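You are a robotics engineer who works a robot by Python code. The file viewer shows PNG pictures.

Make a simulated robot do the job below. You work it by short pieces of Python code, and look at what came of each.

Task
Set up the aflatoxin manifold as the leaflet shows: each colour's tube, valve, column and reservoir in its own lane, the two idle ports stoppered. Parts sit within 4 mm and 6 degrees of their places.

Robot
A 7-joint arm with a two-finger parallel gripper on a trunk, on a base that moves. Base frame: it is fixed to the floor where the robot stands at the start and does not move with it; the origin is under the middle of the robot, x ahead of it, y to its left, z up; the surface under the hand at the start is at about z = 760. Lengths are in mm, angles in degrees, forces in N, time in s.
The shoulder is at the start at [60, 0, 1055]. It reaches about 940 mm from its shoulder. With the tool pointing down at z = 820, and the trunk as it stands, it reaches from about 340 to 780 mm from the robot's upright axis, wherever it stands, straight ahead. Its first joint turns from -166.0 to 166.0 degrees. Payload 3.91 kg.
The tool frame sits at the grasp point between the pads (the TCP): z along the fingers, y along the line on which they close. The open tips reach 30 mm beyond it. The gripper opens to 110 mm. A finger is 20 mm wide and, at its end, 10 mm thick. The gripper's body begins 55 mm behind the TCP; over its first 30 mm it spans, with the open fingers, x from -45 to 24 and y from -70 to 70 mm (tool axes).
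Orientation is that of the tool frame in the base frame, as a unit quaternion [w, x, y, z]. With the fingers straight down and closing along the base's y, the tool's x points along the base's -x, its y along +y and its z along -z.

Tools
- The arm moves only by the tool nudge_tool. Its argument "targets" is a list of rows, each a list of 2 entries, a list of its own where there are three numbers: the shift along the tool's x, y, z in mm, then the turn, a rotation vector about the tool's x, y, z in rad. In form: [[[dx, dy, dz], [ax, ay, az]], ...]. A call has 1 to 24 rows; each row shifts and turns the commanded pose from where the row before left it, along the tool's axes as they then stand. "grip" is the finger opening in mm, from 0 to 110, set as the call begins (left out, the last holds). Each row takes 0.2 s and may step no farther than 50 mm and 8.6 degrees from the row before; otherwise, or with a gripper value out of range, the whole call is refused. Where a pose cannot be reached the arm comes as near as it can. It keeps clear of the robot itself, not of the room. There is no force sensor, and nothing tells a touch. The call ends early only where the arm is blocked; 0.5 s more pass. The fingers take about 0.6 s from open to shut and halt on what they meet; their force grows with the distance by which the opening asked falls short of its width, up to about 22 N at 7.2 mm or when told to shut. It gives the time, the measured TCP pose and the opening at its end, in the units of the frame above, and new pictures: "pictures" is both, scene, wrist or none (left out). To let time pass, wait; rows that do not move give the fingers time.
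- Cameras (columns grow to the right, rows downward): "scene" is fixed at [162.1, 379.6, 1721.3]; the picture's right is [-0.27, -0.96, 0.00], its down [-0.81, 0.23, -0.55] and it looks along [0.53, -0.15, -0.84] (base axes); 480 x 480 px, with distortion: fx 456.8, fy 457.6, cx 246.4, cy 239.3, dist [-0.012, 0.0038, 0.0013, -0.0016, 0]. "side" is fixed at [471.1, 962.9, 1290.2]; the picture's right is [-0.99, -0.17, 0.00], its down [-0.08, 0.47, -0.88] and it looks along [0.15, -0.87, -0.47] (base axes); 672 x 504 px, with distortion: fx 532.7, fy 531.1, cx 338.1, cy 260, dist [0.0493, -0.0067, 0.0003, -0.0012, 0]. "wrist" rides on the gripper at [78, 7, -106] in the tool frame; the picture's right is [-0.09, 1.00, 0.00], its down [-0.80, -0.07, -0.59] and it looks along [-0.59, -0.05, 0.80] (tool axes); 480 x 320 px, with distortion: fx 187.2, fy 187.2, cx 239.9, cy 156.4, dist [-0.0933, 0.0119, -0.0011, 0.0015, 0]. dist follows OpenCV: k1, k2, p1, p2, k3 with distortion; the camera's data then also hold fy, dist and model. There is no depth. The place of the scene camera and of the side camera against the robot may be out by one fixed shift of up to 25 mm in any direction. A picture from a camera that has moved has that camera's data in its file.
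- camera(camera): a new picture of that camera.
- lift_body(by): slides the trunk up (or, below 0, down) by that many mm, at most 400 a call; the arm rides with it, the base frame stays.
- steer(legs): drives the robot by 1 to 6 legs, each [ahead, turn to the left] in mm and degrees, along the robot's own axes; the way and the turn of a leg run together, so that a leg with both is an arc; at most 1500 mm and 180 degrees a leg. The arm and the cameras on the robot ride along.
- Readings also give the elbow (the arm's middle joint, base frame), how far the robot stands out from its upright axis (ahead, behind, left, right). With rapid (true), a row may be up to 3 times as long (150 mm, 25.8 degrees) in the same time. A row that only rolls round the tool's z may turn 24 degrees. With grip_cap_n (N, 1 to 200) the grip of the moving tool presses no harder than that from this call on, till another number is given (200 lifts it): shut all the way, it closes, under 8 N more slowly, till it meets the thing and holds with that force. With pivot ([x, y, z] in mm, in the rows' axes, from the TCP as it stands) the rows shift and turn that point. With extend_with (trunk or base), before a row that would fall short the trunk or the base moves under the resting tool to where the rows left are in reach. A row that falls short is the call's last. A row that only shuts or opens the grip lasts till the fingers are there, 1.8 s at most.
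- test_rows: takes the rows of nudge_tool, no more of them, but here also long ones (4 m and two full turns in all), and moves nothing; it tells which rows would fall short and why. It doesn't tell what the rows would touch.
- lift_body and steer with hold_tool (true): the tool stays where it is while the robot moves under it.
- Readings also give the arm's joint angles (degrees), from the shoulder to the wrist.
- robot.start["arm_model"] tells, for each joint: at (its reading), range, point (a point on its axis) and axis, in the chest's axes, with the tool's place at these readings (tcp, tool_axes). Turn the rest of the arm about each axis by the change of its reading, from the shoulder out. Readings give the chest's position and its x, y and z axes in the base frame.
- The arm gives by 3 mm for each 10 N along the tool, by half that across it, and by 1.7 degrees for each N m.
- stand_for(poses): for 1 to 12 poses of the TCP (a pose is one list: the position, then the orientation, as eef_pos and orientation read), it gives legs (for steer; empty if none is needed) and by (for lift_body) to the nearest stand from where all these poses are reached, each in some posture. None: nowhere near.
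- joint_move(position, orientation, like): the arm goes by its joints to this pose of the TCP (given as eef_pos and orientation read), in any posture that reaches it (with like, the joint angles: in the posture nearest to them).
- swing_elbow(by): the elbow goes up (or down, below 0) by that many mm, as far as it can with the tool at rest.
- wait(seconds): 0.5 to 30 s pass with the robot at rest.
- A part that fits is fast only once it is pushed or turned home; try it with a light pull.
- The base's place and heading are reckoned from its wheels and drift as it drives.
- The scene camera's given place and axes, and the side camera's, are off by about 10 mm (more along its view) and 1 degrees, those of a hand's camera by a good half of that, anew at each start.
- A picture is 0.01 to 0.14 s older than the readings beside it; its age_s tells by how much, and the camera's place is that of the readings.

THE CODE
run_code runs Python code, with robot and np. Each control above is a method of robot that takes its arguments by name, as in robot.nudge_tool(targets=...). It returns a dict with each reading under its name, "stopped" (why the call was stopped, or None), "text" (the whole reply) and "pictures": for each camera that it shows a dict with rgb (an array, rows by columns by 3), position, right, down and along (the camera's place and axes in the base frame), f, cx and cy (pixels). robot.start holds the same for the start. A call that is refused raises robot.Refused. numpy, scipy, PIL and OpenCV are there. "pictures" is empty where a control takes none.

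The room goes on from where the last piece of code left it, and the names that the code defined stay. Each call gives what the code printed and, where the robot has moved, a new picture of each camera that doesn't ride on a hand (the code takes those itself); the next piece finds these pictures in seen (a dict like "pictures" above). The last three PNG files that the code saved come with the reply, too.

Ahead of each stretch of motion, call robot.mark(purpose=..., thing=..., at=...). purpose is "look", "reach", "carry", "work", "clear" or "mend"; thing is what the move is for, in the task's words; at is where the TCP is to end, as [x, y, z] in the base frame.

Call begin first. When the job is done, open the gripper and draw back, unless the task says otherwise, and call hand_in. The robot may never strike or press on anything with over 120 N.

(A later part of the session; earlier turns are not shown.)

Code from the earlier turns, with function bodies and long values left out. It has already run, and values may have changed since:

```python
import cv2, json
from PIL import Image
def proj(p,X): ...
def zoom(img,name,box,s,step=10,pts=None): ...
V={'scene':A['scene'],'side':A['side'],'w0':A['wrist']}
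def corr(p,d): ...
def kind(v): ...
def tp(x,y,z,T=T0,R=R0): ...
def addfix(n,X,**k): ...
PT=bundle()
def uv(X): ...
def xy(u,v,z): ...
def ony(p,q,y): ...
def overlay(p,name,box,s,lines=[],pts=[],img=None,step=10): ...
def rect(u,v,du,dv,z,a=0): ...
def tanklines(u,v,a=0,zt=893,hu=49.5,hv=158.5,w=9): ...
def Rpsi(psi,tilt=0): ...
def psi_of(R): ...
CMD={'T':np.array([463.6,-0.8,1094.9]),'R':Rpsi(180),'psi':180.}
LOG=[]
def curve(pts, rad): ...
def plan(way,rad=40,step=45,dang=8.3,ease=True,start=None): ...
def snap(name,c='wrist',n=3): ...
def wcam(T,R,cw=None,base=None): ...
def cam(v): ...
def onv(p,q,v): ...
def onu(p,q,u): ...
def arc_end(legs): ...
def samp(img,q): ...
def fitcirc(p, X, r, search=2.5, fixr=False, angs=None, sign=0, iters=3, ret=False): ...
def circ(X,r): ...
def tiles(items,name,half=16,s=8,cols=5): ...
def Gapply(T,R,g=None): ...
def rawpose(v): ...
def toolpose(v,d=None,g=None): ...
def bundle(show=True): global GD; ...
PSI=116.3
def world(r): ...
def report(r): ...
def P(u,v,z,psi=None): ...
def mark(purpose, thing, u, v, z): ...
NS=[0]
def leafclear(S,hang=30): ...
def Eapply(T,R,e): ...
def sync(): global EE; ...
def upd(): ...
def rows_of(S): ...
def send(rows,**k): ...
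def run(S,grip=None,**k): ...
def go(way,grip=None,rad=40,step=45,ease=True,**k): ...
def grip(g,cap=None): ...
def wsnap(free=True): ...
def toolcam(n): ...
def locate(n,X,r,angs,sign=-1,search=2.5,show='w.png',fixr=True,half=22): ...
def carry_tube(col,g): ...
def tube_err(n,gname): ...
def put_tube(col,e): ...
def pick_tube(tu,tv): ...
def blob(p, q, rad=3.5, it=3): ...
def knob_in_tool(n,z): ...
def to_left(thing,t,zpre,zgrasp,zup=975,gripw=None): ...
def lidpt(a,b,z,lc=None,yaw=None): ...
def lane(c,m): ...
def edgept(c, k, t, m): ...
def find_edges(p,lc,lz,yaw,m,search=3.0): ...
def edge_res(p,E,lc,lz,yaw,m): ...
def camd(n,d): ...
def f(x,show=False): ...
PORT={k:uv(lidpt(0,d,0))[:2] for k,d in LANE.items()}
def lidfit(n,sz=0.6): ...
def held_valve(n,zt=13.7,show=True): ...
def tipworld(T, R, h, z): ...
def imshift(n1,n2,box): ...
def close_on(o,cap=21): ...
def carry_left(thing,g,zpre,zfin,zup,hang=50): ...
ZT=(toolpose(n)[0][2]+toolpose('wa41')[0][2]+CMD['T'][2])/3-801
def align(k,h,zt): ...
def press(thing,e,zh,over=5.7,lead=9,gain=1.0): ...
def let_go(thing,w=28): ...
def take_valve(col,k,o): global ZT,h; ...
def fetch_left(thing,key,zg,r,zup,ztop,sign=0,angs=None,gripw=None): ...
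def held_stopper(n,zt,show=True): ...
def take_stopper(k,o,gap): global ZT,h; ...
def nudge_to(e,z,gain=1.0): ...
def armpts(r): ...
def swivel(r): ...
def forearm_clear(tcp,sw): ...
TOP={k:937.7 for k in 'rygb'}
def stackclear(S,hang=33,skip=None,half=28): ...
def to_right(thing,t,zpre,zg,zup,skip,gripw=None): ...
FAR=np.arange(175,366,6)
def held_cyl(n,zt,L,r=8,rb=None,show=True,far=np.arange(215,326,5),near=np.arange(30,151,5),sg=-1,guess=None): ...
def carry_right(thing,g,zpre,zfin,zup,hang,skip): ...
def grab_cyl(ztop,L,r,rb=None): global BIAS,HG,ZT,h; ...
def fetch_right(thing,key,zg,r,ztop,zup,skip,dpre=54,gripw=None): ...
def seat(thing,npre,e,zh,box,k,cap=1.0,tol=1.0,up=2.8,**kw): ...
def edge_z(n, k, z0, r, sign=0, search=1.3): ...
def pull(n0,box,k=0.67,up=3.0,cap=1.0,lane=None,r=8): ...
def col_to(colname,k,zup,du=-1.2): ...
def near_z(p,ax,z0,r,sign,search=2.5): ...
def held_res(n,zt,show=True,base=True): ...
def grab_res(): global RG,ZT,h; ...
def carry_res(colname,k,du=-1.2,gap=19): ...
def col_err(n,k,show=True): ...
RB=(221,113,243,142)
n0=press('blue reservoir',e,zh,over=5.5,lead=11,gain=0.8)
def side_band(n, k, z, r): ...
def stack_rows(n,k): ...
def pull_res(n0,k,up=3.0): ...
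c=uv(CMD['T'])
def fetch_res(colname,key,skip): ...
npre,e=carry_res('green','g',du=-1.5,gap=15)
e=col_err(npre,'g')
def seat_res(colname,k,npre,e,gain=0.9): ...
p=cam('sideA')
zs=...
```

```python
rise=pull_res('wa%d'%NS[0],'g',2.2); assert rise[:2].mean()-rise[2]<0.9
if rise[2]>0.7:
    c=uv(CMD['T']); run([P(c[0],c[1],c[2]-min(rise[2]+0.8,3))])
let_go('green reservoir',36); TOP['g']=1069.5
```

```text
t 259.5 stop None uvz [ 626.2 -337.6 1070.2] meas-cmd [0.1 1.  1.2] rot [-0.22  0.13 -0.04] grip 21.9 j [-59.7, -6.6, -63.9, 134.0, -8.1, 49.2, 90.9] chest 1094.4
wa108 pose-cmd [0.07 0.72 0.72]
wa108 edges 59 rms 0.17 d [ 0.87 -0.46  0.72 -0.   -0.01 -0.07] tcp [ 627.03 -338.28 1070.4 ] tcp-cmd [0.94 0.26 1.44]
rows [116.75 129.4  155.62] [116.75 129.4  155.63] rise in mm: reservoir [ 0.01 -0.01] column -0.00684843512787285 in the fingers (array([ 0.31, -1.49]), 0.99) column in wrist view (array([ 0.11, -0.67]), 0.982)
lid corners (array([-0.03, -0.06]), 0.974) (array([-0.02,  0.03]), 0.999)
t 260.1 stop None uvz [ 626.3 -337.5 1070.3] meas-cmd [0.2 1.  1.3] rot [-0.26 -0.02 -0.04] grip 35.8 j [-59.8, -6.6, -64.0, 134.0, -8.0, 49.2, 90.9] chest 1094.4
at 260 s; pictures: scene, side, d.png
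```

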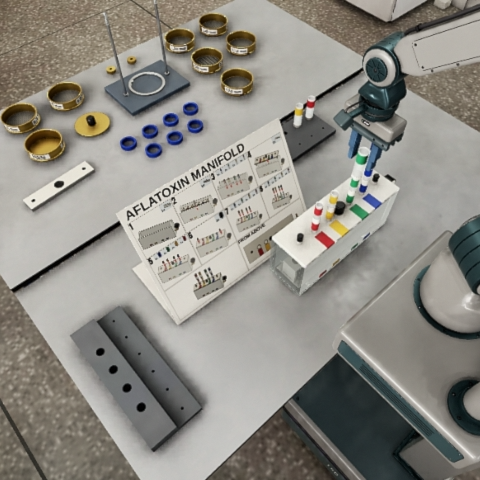

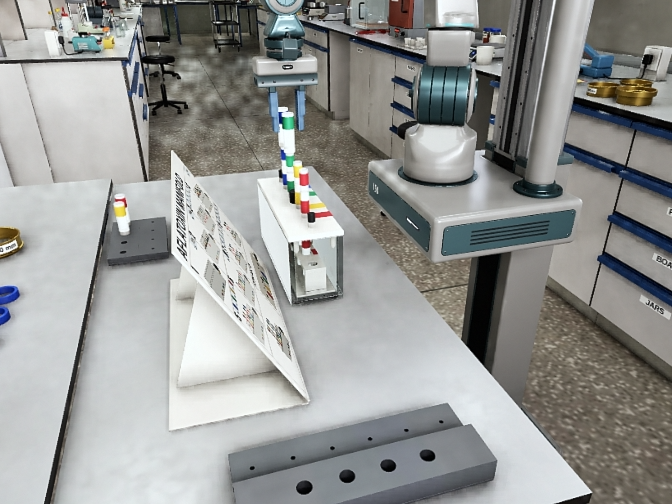

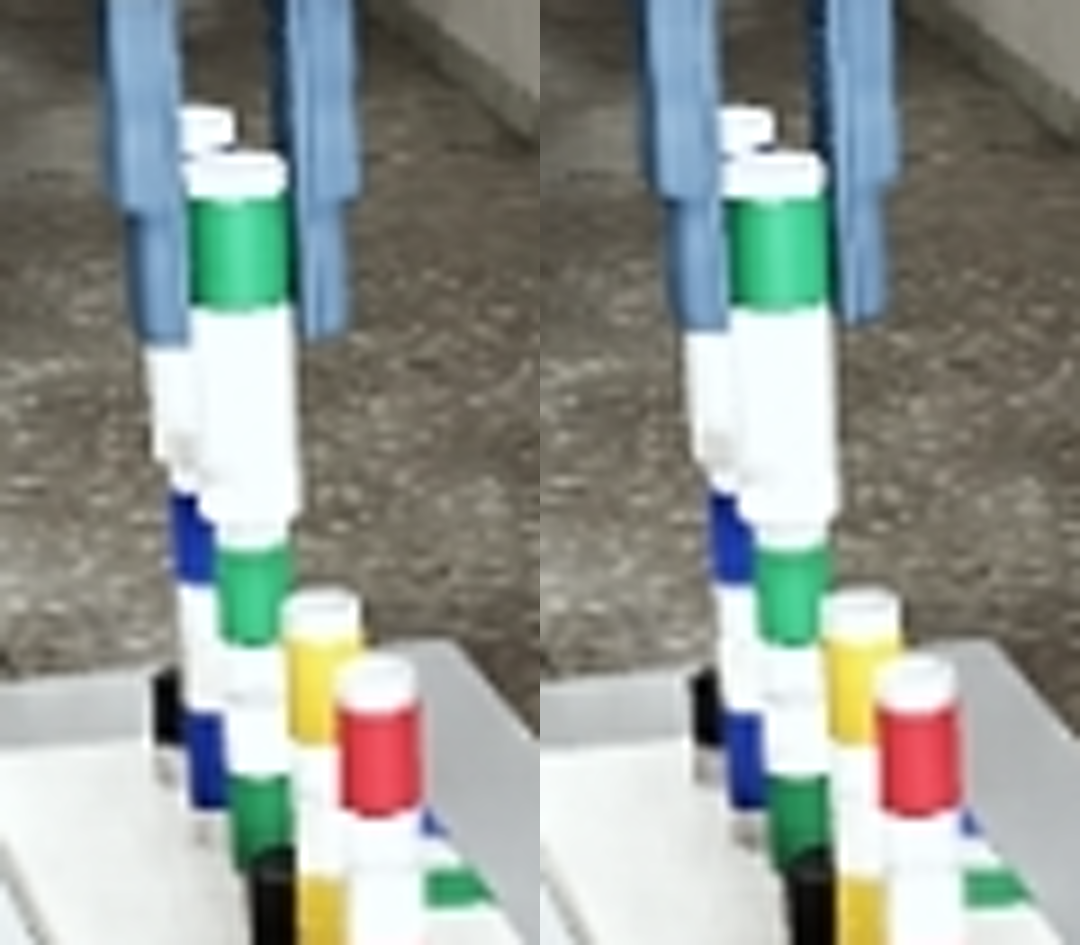

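```python
fetch_res('yellow','R_y','g')
```

```text
16 (113, 23, 182)
t 263.8 stop None uvz [ 976.6 -541.4  899.1] meas-cmd [ 0.6  0.4 -0.9] rot [ 0.04  0.16 -0.14] grip 35.8 j [5.5, 72.2, -42.1, 46.9, 42.1, 72.2, 53.2] chest 1095.6
wa109 pose-cmd [-0.29 -0.38 -0.4 ]
top [ 976.48 -543.11  850.64] tracking [-0.29 -0.38 -0.4 ]
t 265.3 stop None uvz [ 977.3 -542.2  846.3] meas-cmd [1.1 0.1 0.3] rot [ 0.04  0.16 -0.14] grip 35.8 j [6.4, 76.8, -40.4, 45.4, 42.7, 68.6, 53.6] chest 1095.6
wa110 pose-cmd [ 0.17 -0.23  0.89]
at 265 s; pictures: scene, side, w2.png
```

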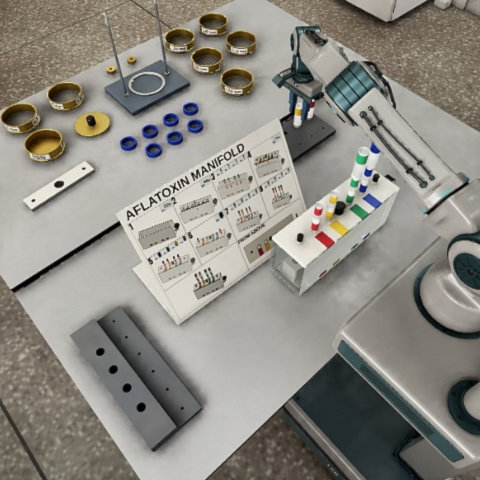

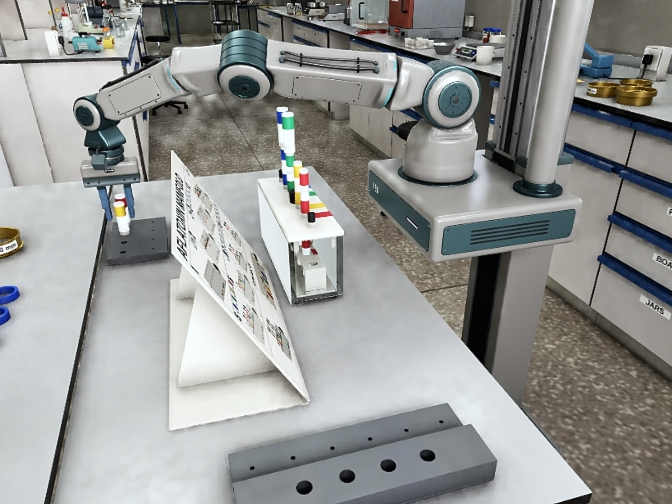

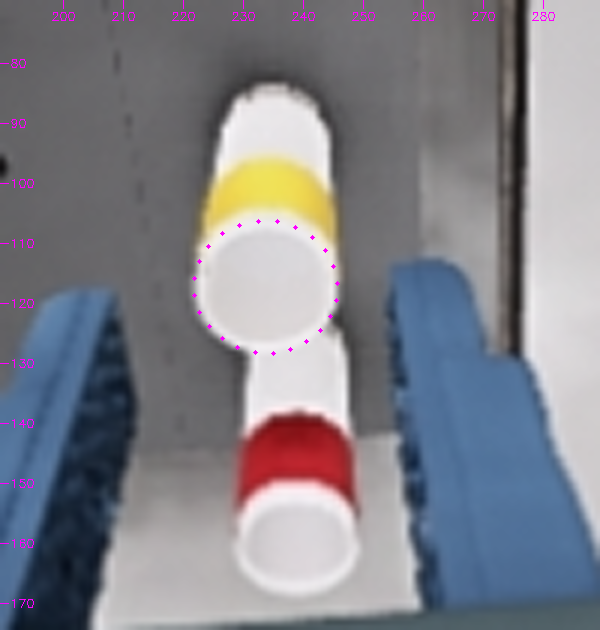

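```python
grab_res()
```

```text
ZT -4.323476965877489
rings [[-0.65, -0.34, -1.18], [-0.84, -0.25, -24.68], [-0.71, -0.52, -70.48]]
t 266.5 stop None uvz [ 975.1 -542.9  848.3] meas-cmd [-0.2 -0.5  2.3] rot [ 0.04  0.16 -0.14] grip 21.2 j [6.3, 76.6, -40.3, 46.0, 42.7, 68.3, 53.3] chest 1095.6
wa111 pose-cmd [ 0.28 -0.37  1.37]
rings [[0.11, 0.33, -1.18], [0.26, 0.4, -24.68], [0.48, 0.13, -70.48]]
h [0.28 0.27]
at 267 s; pictures: scene, side, t.png
```

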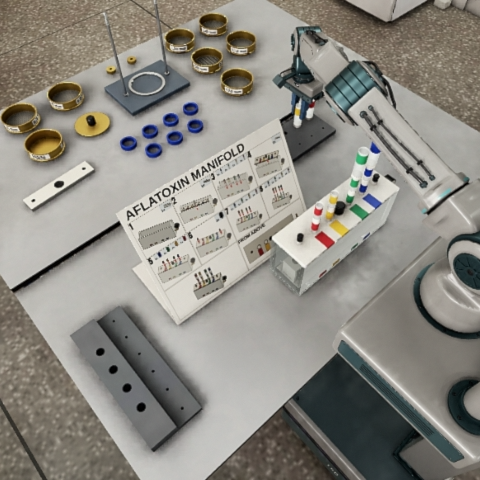

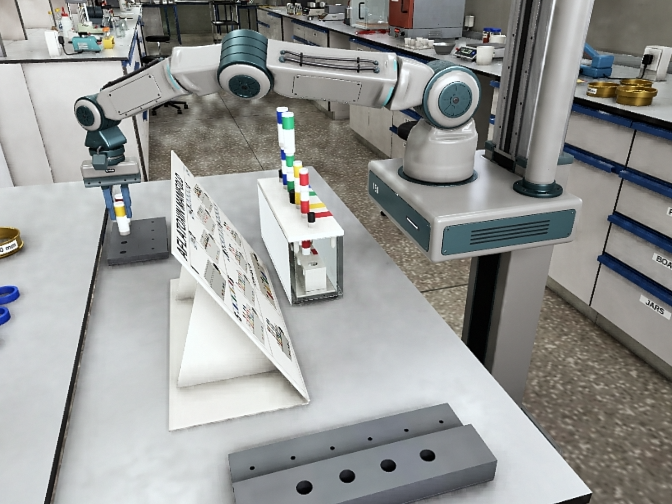

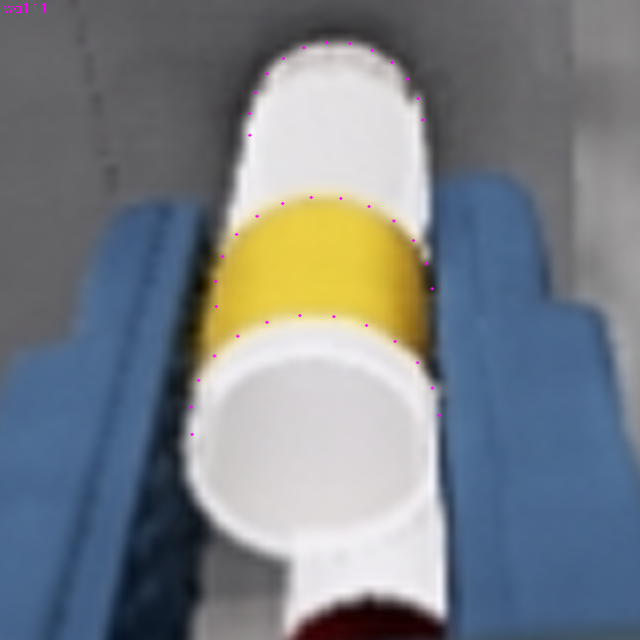

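```python
npre,e=carry_res('yellow','y',du=-1.2,gap=15)
e=col_err(npre,'y')
```

```text
19 (85, 25, 159)
t 270.7 stop None uvz [ 627.3 -270.6 1080.3] meas-cmd [ 1.8  0.5 -0.3] rot [ 0.04  0.16 -0.14] grip 21.2 j [-72.8, -9.4, -63.1, 133.2, -10.6, 51.7, 106.3] chest 1095.6
wa112 pose-cmd [ 1.49  0.42 -0.58]
wa112 edges 24 rms 0.23 d [ 1.44 -0.7   0.61 -0.01 -0.   -0.01] tcp [ 628.5  -271.4  1080.61] tcp-cmd [ 2.94 -0.28  0.03]
rings [[0.07, 0.09, -1.18], [0.19, 0.18, -24.68]]
tip [ 628.63 -271.1  1001.93] err [-1.62  0.45] cmd [ 625.56 -271.11 1080.58]
band top [0.59 0.03] band bottom [0.23 0.37] tip [ 628.63 -271.1  1001.93]
err [-1.27  0.46]
at 271 s; pictures: scene, side, w.png, t.png
```

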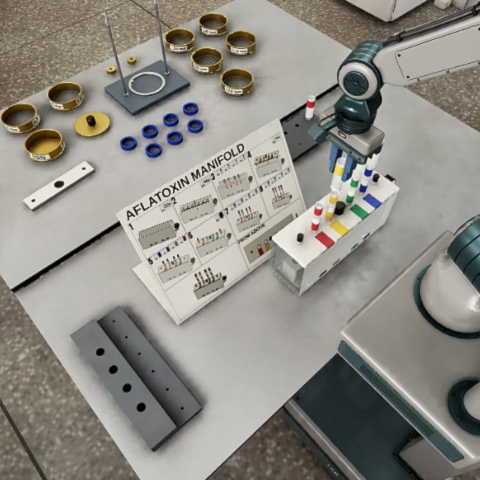

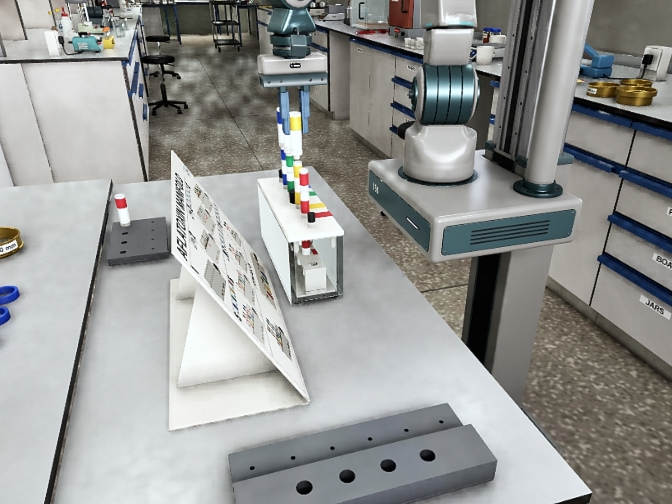

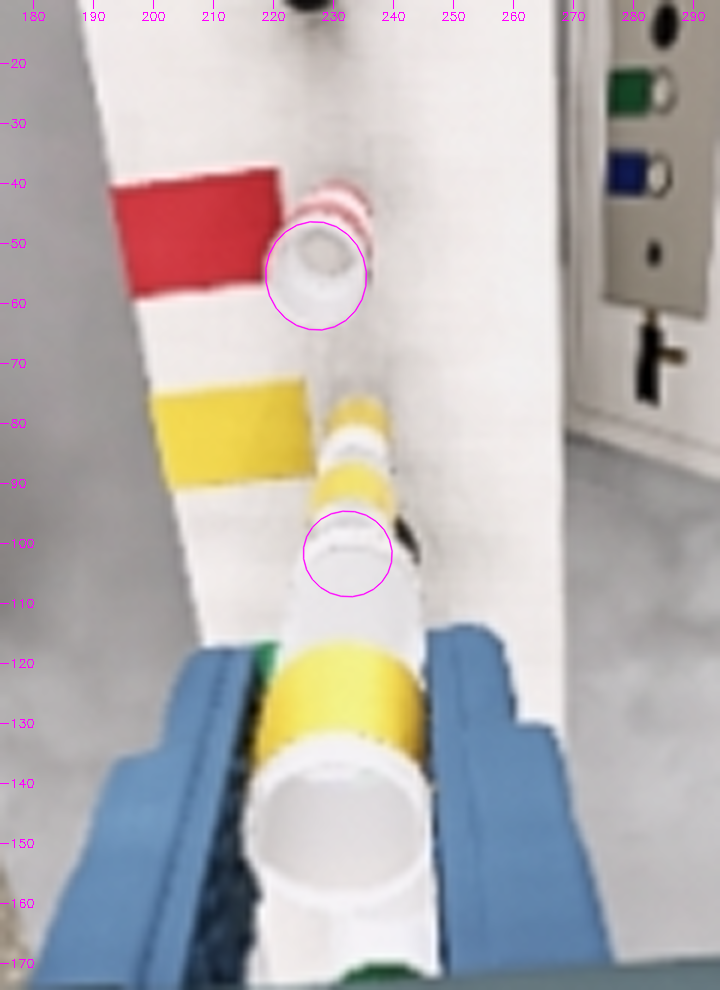

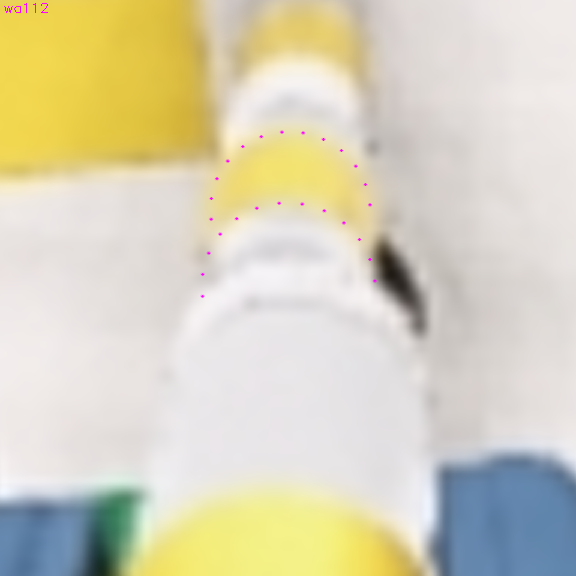

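```python
def seat_res2(colname,k,npre,e,gain=0.9,up=3.4):
    zh=1069.0+ZT
    n0=press(colname+' reservoir',e,zh,over=5.7,lead=13,gain=gain)
    s=imshift(npre,n0,RB); snap('sideA','side',6); a=stack_rows('sideA',k); p=cam('sideA')
    zs=[uv(onv(p,(proj(p,xy(PORT[k][0]+2,PORT[k][1]+r,z))[0][0],row),PORT[k][1]+r))[2] for row,r,z in zip(a,(11,11,8),(1063.5,1040,988))]
    ab=toolpose(n0)[0][2]+s[0][1]/0.68-zh
    print('slip',s,'above home by reading',ab,'band heights',np.round(zs,1),'reservoir over column',round(zs[1]-zs[2],1))
    assert ab<2.3 and zs[1]-zs[2]<54.5
    rise=pull_res(n0,k,up); assert rise[:2].mean()-rise[2]<0.9
    if rise[2]>0.7:
        c=uv(CMD['T']); run([P(c[0],c[1],c[2]-min(rise[2]+0.8,3))])
    return n0
n0=seat_res2('yellow','y',npre,e)
```

```text
t 273.4 stop None uvz [ 626.7 -270.8 1066.6] meas-cmd [ 2.2 -0.1  2.2] rot [ 0.06 -0.1  -0.2 ] grip 21.2 j [-74.3, -7.3, -65.7, 134.7, -8.8, 48.6, 104.2] chest 1095.1
wa113 pose-cmd [ 1.29 -0.14  1.96]
wa113 edges 30 rms 0.24 d [ 1.54  0.32  0.87  0.01 -0.    0.  ] tcp [ 627.25 -270.52 1067.21] tcp-cmd [2.83 0.18 2.84]
slip (array([-0.04,  0.16]), 0.949) above home by reading 1.8990457901966238 band heights [1064.6 1040.7  989. ] reservoir over column 51.8
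t 274.5 stop None uvz [ 625.1 -270.5 1067.7] meas-cmd [ 0.7  0.2 -0.1] rot [-0.04 -0.16 -0.2 ] grip 22.0 j [-73.8, -8.0, -64.8, 134.8, -9.6, 48.9, 105.2] chest 1095.3
wa114 pose-cmd [ 0.18 -0.2  -0.07]
wa114 edges 31 rms 0.2 d [ 1.88  0.16  1.32  0.01 -0.01 -0.01] tcp [ 626.49 -270.73 1069.03] tcp-cmd [ 2.06 -0.03  1.25]
rows [125.15 138.5  165.84] [124.62 137.98 165.59] rise in mm: reservoir [1.09 1.08] column 0.5010734483804248 in the fingers (array([ 0.07, -0.87]), 0.982) column in wrist view (array([ 0.41, -0.63]), 0.955)
lid corners (array([0.03, 0.02]), 0.99) (array([-0.03, -0.04]), 1.0)
at 274 s; pictures: scene, side, d.png
```

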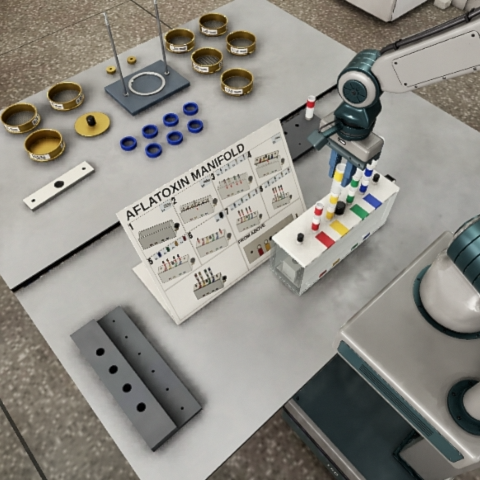

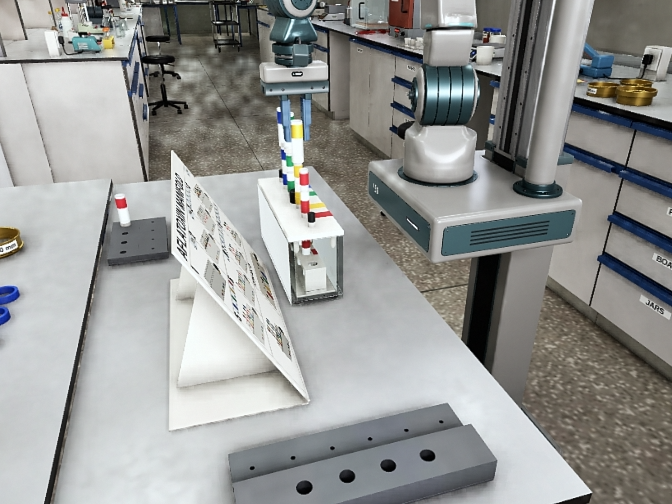

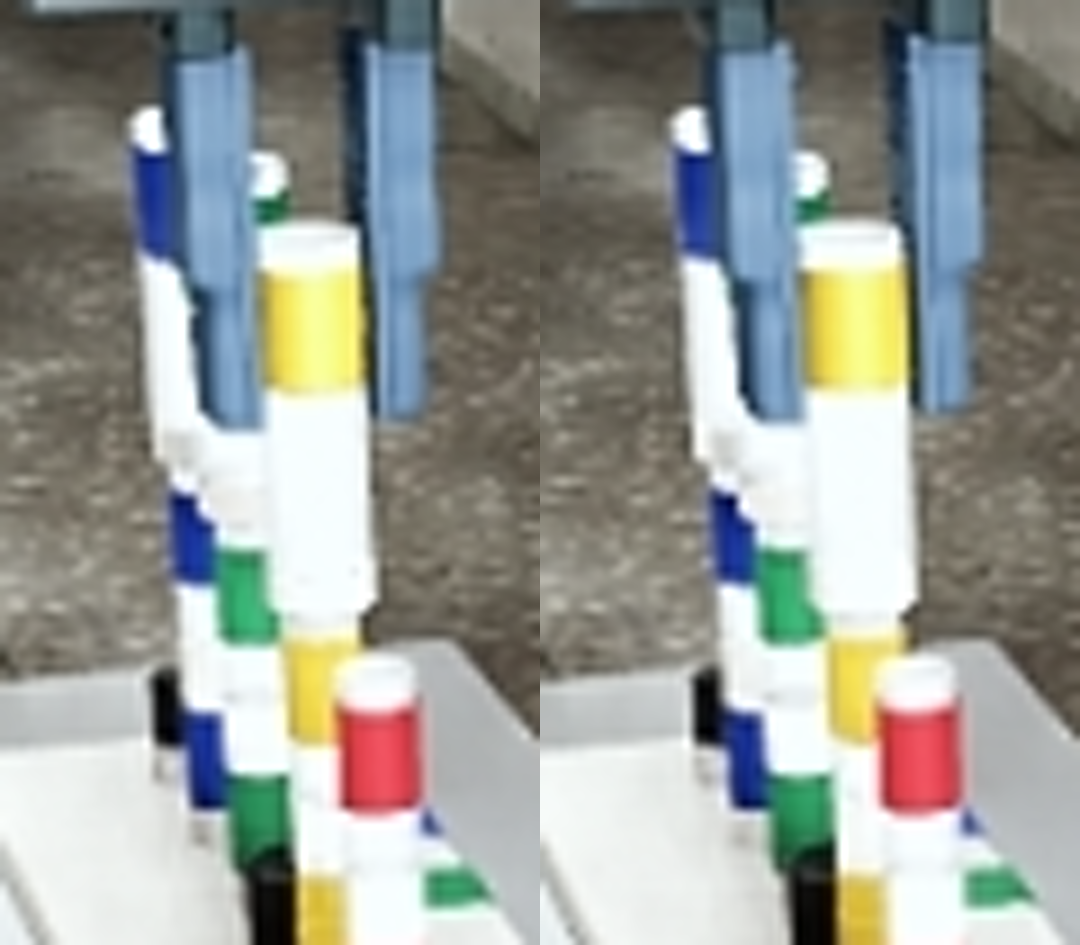

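```python
rise=pull_res('wa114','y',2.5)
```

```text
t 275.5 stop None uvz [ 625.  -270.1 1069.3] meas-cmd [ 0.5  0.6 -1. ] rot [-0.07 -0.32 -0.2 ] grip 22.0 j [-73.3, -8.8, -63.9, 134.7, -10.5, 49.4, 106.2] chest 1095.3
wa115 pose-cmd [ 0.38  0.39 -0.62]
wa115 edges 32 rms 0.21 d [ 0.86 -0.27  1.69  0.01 -0.   -0.01] tcp [ 625.66 -270.58 1071.34] tcp-cmd [1.24 0.12 1.07]
rows [124.62 137.97 165.6 ] [124.59 137.91 165.59] rise in mm: reservoir [0.07 0.12] column 0.008116064740666305 in the fingers (array([ 0.09, -1.63]), 0.979) column in wrist view (array([-0.07, -0.76]), 0.976)
lid corners (array([-0.22,  0.07]), 0.99) (array([-0.02, -0.02]), 1.0)
at 275 s; pictures: scene, side, d.png
```

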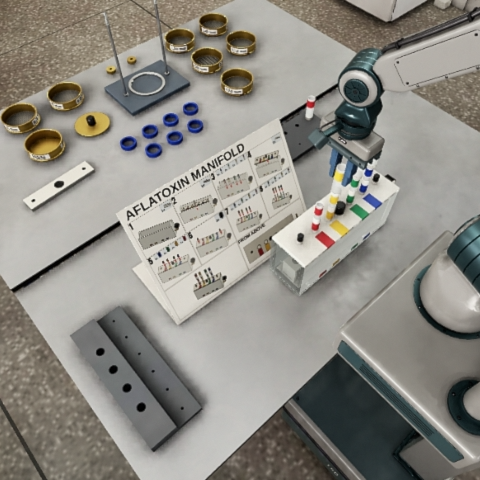

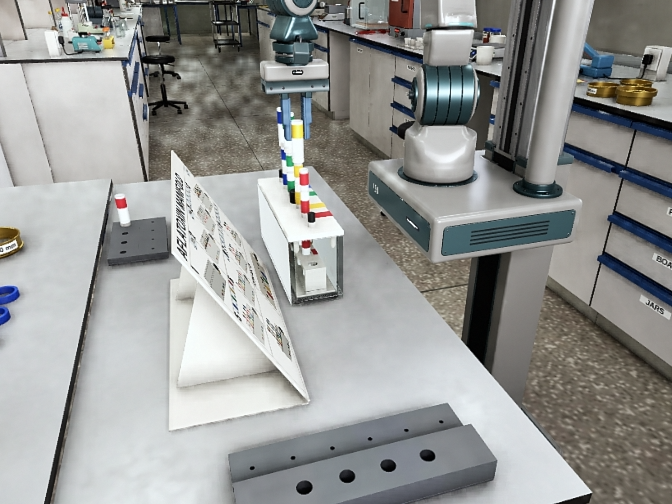

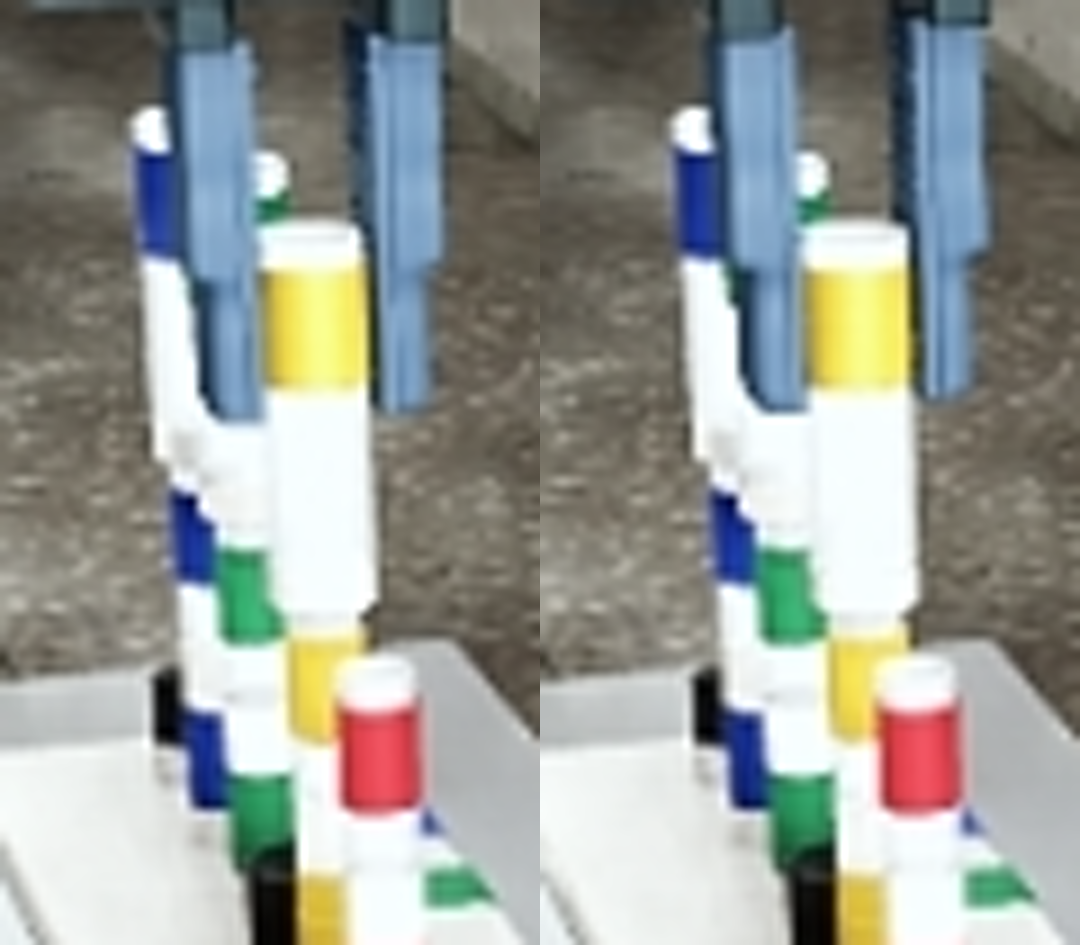

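```python
let_go('yellow reservoir',36); TOP['y']=1069.5
def bandz(k,n='sideA'):
    a=stack_rows(n,k); p=cam(n)
    return np.round([uv(onv(p,(proj(p,xy(PORT[k][0]+2,PORT[k][1]+r,z))[0][0],row),PORT[k][1]+r))[2] for row,r,z in zip(a,(11,11,8),(1063.5,1040,988))],1)
snap('sideA','side',6); print(bandz('y'))
print(uv(PT['R_r']), LOG[-1][1].keys())
```

```text
t 276.0 stop None uvz [ 624.4 -270.2 1071.5] meas-cmd [-0.   0.5  1.2] rot [-0.07 -0.32  0.12] grip 35.8 j [-73.1, -8.9, -63.7, 134.8, -10.7, 49.4, 106.4] chest 1095.4
[1065.6 1041.7  989.4]
[ 976.42 -592.67  850.65] dict_keys(['stopped', 'text', 'time', 'eef_pos', 'orientation', 'grip_width', 'joint angles', 'elbow', "joints allow a turn about the tool's z of", 'trunk travel left (down, up)', 'robot x, y, heading', 'stands out', 'chest position', 'chest axes'])
at 276 s; pictures: scene, side
```

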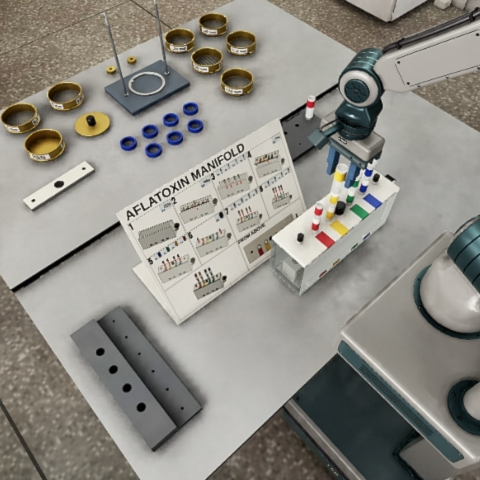

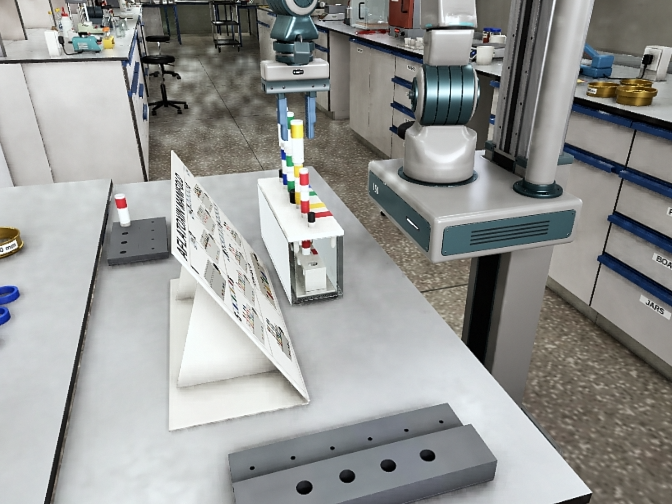

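```python
t=uv(PT['R_r'])+np.array([-0.3,0,0]); c=uv(CMD['T']); zpre=900
way=[P(c[0],c[1],1135),P(c[0]+110,c[1]-40,1125),P(830,min(t[1]+20,-465),1050),P(t[0]-8,t[1],zpre+65),P(t[0],t[1],zpre+8)]
S=np.vstack([plan(way,rad=[25,50,70,40],step=45),P(t[0],t[1],zpre+2),P(t[0],t[1],zpre),P(t[0],t[1],870),P(t[0],t[1],846)])
import copy
C0=copy.deepcopy(CMD)
rows=rows_of(np.array(S,float))
print(np.allclose(C0['T'],CMD['T']))
print(robot.test_rows(targets=rows if isinstance(rows,list) else rows[0])['text'])
print(np.round([uv(s[:3]) for s in S]))
```

```text
True
every row is in reach
[[ 624. -271. 1096.]
 [ 639. -276. 1133.]
 [ 680. -291. 1130.]
 [ 718. -310. 1125.]
 [ 745. -343. 1116.]
 [ 760. -382. 1105.]
 [ 775. -422. 1093.]
 [ 789. -461. 1082.]
 [ 804. -501. 1071.]
 [ 821. -538. 1058.]
 [ 849. -566. 1039.]
 [ 883. -580. 1017.]
 [ 920. -586.  994.]
 [ 955. -591.  969.]
 [ 973. -593.  930.]
 [ 976. -593.  908.]
 [ 976. -593.  902.]
 [ 976. -593.  900.]
 [ 976. -593.  870.]
 [ 976. -593.  846.]]
at 276 s; pictures: scene, side
```

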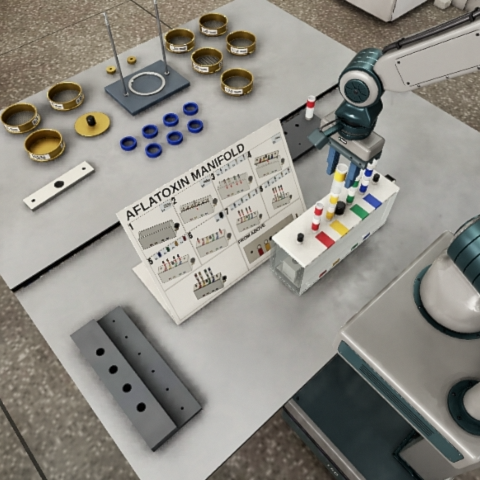

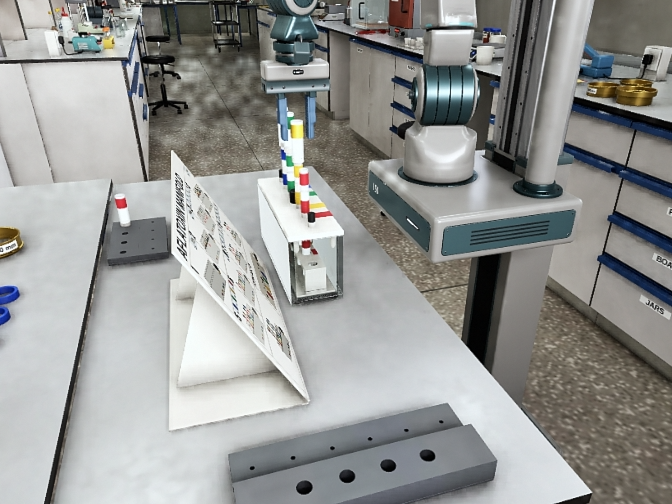

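```python
fetch_res('red','R_r','y')
```

```text
18 (89, 39, 204)
t 280.1 stop None uvz [ 976.3 -593.3  898.9] meas-cmd [ 0.2 -0.7 -1.1] rot [ 0.1   0.06 -0.04] grip 35.8 j [13.2, 76.6, -41.5, 35.0, 41.5, 76.9, 53.5] chest 1095.9
wa116 pose-cmd [-0.1  -1.52 -0.9 ]
top [ 976.86 -593.54  850.65] tracking [-0.1  -1.52 -0.9 ]
t 281.8 stop None uvz [ 976.1 -594.8  844. ] meas-cmd [-0.2 -2.3 -2. ] rot [ 0.1   0.06 -0.04] grip 35.8 j [13.9, 81.3, -40.0, 33.5, 41.8, 73.1, 54.0] chest 1095.9
wa117 pose-cmd [-0.13 -1.77 -1.18]
at 282 s; pictures: scene, side, w2.png
```

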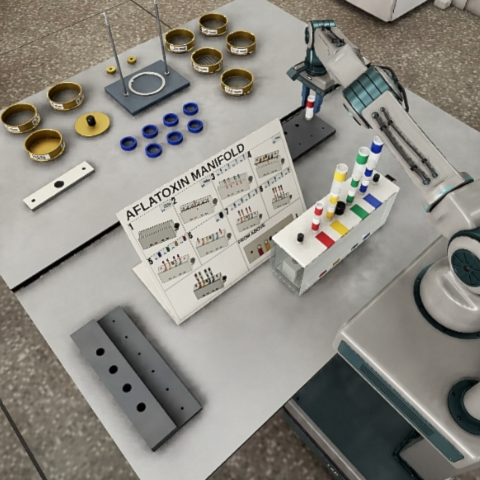

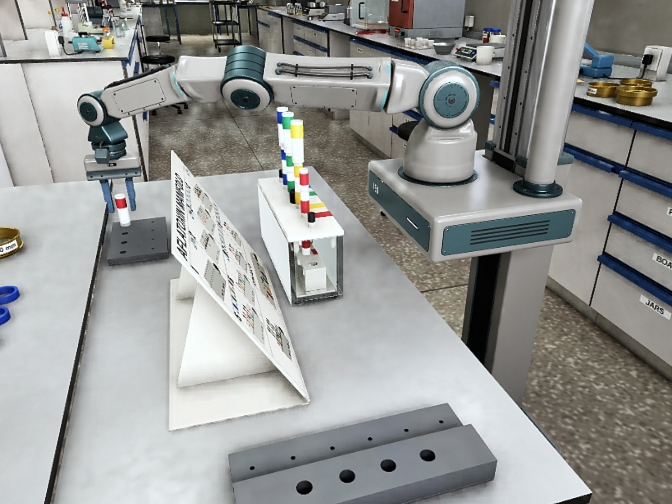

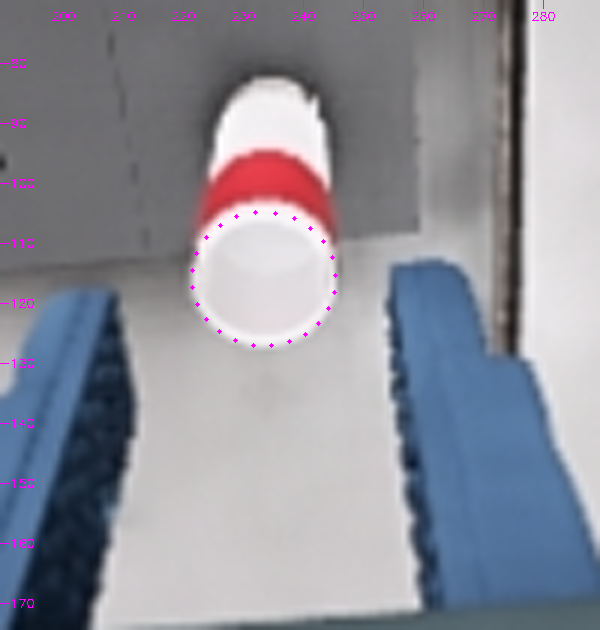

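```python
grab_res()
```

```text
ZT -5.433312300431226
rings [[0.36, 0.29, -0.07], [0.41, 0.26, -23.57], [0.33, 0.29, -69.37]]
t 282.5 stop None uvz [ 976.3 -594.9  843.8] meas-cmd [-0.  -2.4 -2.2] rot [ 0.1   0.06 -0.03] grip 21.3 j [14.0, 81.3, -40.0, 33.3, 41.8, 73.1, 54.1] chest 1095.9
wa118 pose-cmd [-0.   -1.84 -1.38]
rings [[-0.11, 0.23, -0.07], [0.07, 0.26, -23.57], [0.08, 0.3, -69.37]]
h [0.01 0.18]
at 283 s; pictures: scene, side, t.png
```

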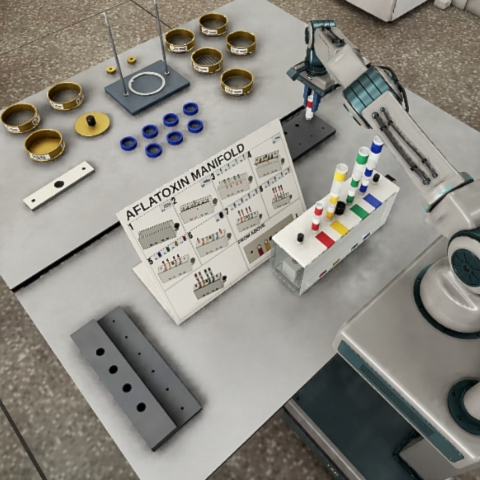

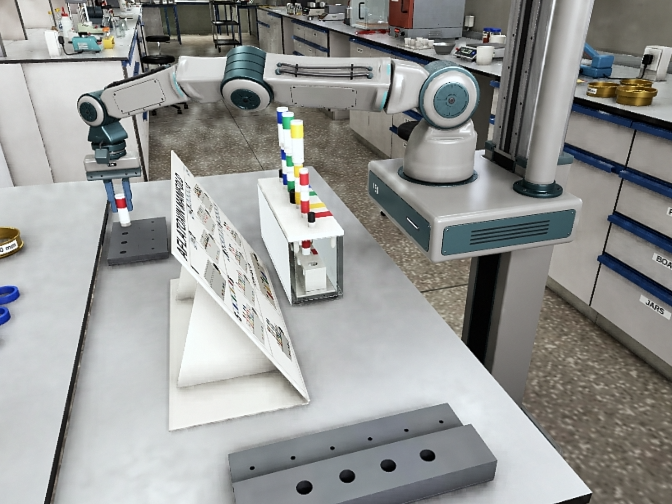

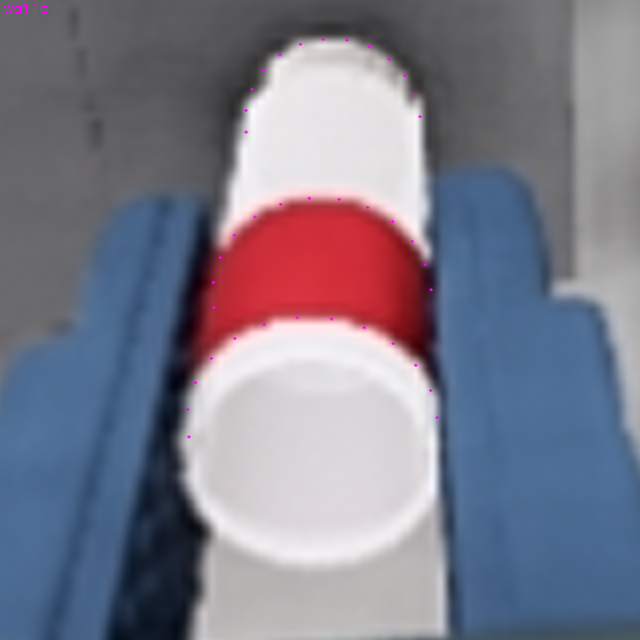

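```python
npre,e=carry_res('red','r',du=-2.0,gap=15)
e=col_err(npre,'r')
```

```text
21 (77, 13, 187)
t 287.0 stop None uvz [ 626.1 -226.  1078.9] meas-cmd [ 1.3 -1.1 -0.6] rot [ 0.04  0.16 -0.2 ] grip 21.3 j [-81.6, -7.4, -64.6, 132.5, -8.5, 51.1, 112.3] chest 1096.0
wa119 pose-cmd [ 1.15 -1.01 -0.12]
wa119 edges 17 rms 0.27 d [ 0.3   0.35  0.07  0.   -0.   -0.  ] tcp [ 626.36 -225.56 1079.42] tcp-cmd [ 1.45 -0.66 -0.05]
rings [[0.07, 0.09, -0.07], [0.12, 0.1, -23.57]]
tip [ 626.22 -225.14 1001.85] err [0.67 0.64] cmd [ 624.91 -224.89 1079.47]
band top [ 0.22 -0.16] band bottom [ 0.18 -0.14] tip [ 626.22 -225.14 1001.85]
err [0.8  0.54]
at 287 s; pictures: scene, side, w.png, t.png
```

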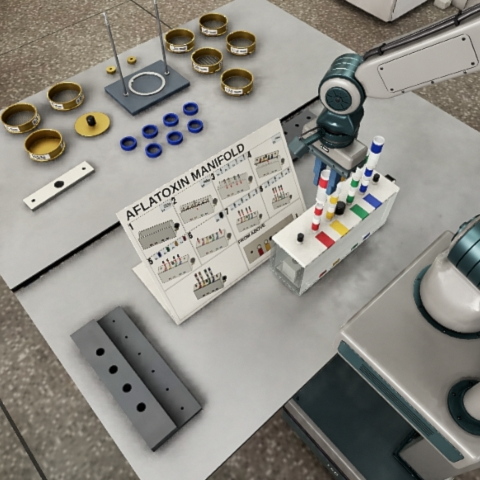

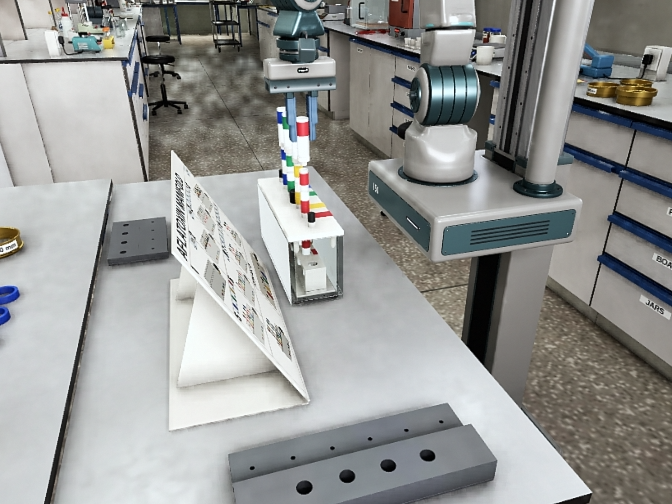

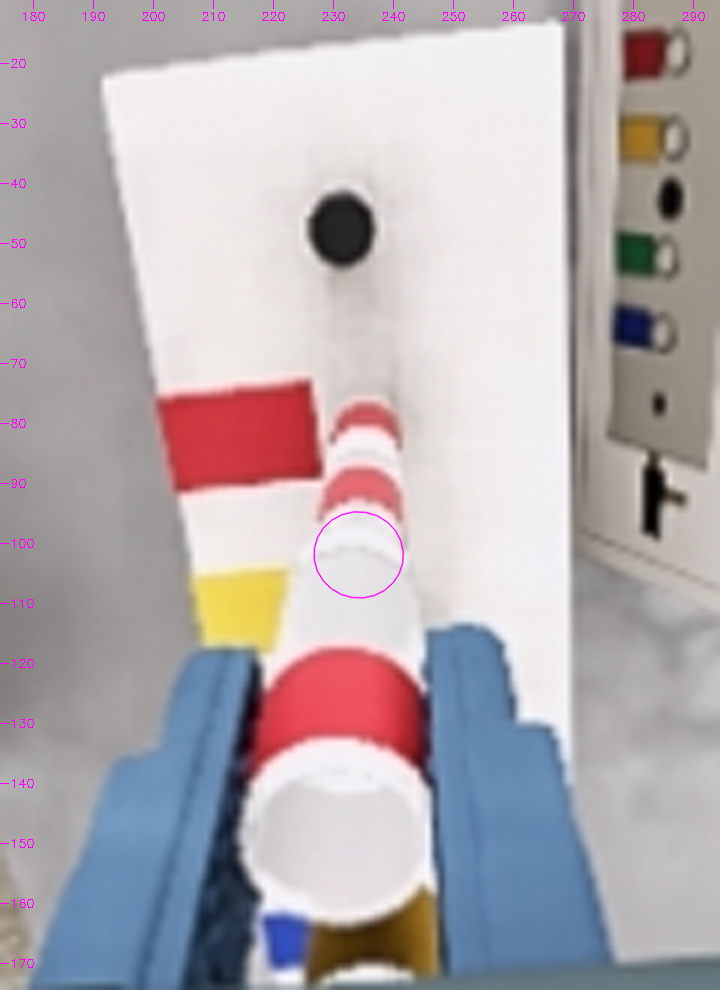

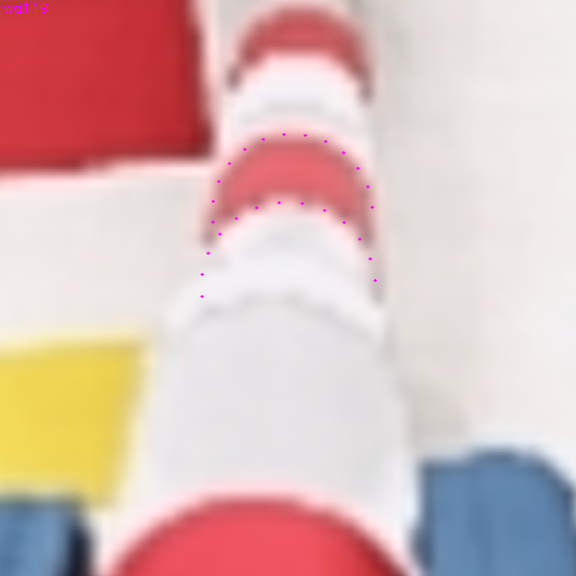

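```python
n0=seat_res2('red','r',npre,e,gain=0.8,up=4.2)
```

```text
t 290.0 stop None uvz [ 626.8 -225.4 1063.4] meas-cmd [ 1.2 -0.9  0.1] rot [-0.06  0.1  -0.2 ] grip 21.3 j [-82.1, -3.5, -67.0, 133.7, -4.2, 47.9, 107.7] chest 1095.9
wa120 pose-cmd [ 0.94 -0.4   0.32]
wa120 edges 18 rms 0.24 d [ 0.81  0.1   0.47 -0.    0.    0.01] tcp [ 627.3  -224.77 1064.05] tcp-cmd [ 1.76 -0.3   0.79]
slip (array([-0.02,  0.02]), 0.999) above home by reading 0.04789000436585411 band heights [1064.7 1041.7  989. ] reservoir over column 52.7
t 291.0 stop None uvz [ 626.1 -224.  1066.8] meas-cmd [ 0.6  0.4 -0.7] rot [-0.06  0.1  -0.2 ] grip 21.8 j [-84.9, -5.2, -68.8, 133.3, -6.4, 48.9, 110.2] chest 1095.2
wa121 pose-cmd [ 0.54 -0.07 -0.57]
wa121 edges 22 rms 0.17 d [ 1.67  1.17  1.17  0.   -0.01  0.  ] tcp [ 627.75 -223.36 1068.07] tcp-cmd [2.21 1.1  0.6 ]
rows [131.44 144.78 173.56] [129.46 142.62 171.57] rise in mm: reservoir [4.04 4.4 ] column 4.055854904280186 in the fingers (array([-0.04, -0.24]), 0.995) column in wrist view (array([ 0.26, -0.06]), 0.99)
lid corners (array([-0.  , -0.06]), 0.997) (array([-0.12, -2.26]), 0.966)
t 291.5 stop None uvz [ 626.8 -224.7 1064. ] meas-cmd [ 1.2 -0.2 -0.5] rot [-0.22  0.13 -0.14] grip 21.7 j [-85.1, -4.3, -69.5, 133.5, -5.3, 48.2, 109.0] chest 1095.3
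at 291 s; pictures: scene, side, d.png
```

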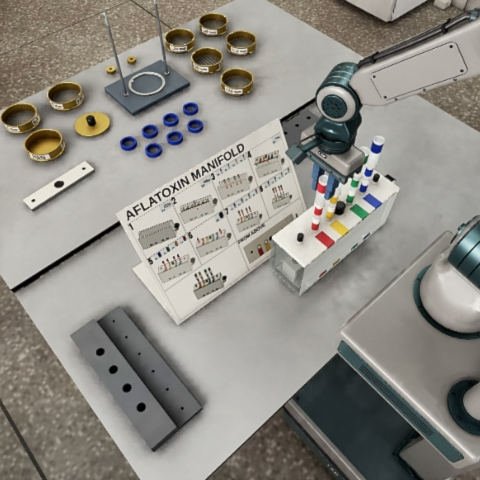

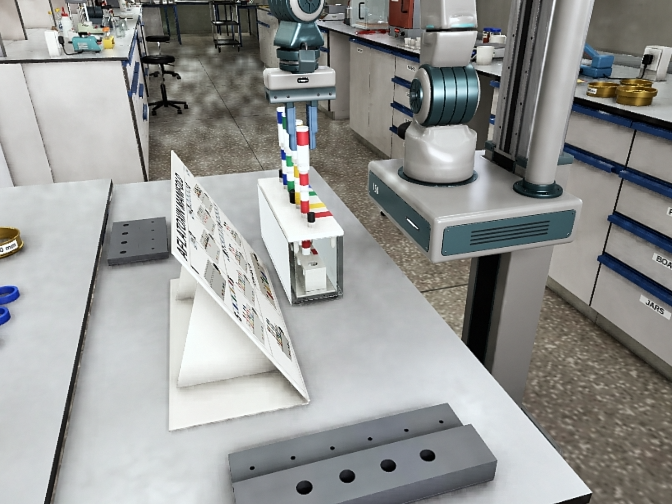

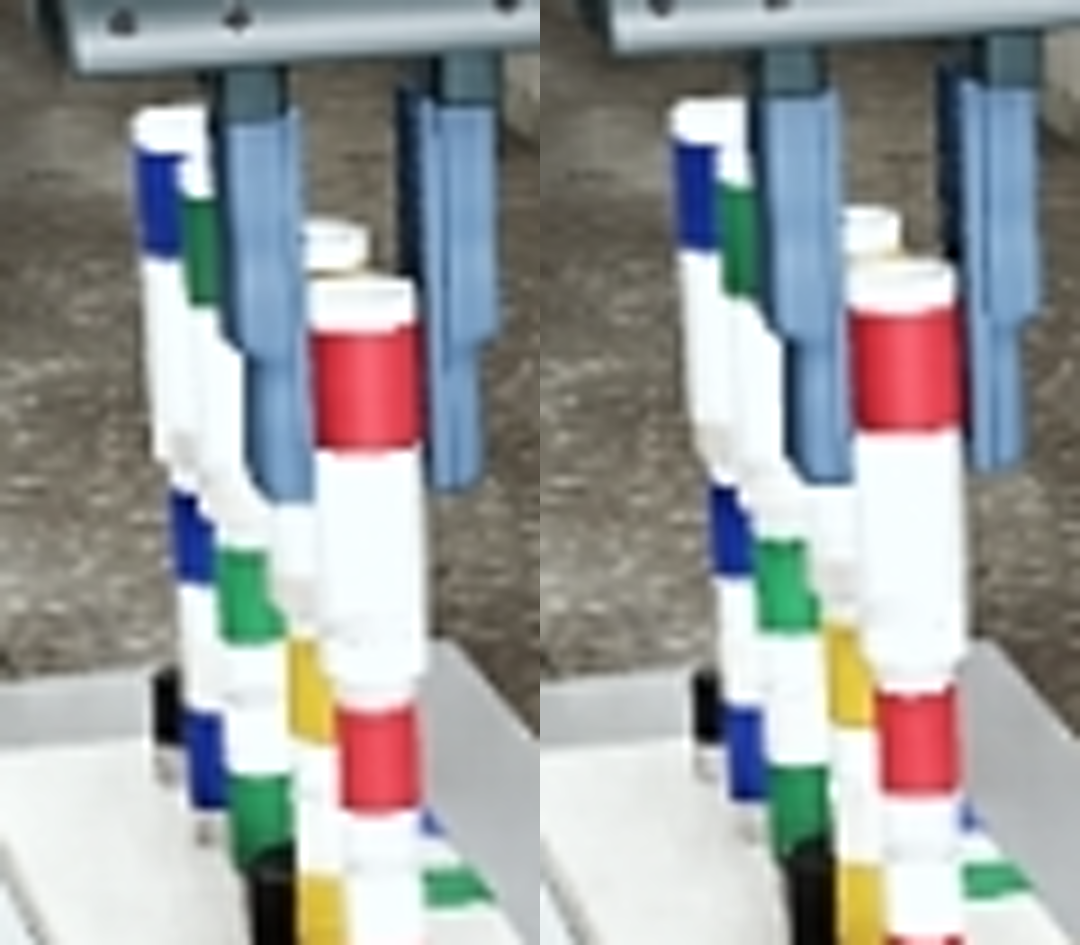

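```python
snap('sideC','side',6)
print('lid corners vs before pull',imshift('sideA','sideC',(252,172,270,190)),imshift('sideA','sideC',(326,222,346,240)))
print(bandz('r','sideA'),bandz('r','sideC'))
```

```text
lid corners vs before pull (array([-0.01,  0.04]), 0.998) (array([-0.09,  0.09]), 0.997)
[1064.7 1041.7  989. ] [1064.7 1040.4  988.9]
at 291 s; pictures: none, as the robot has not moved
```

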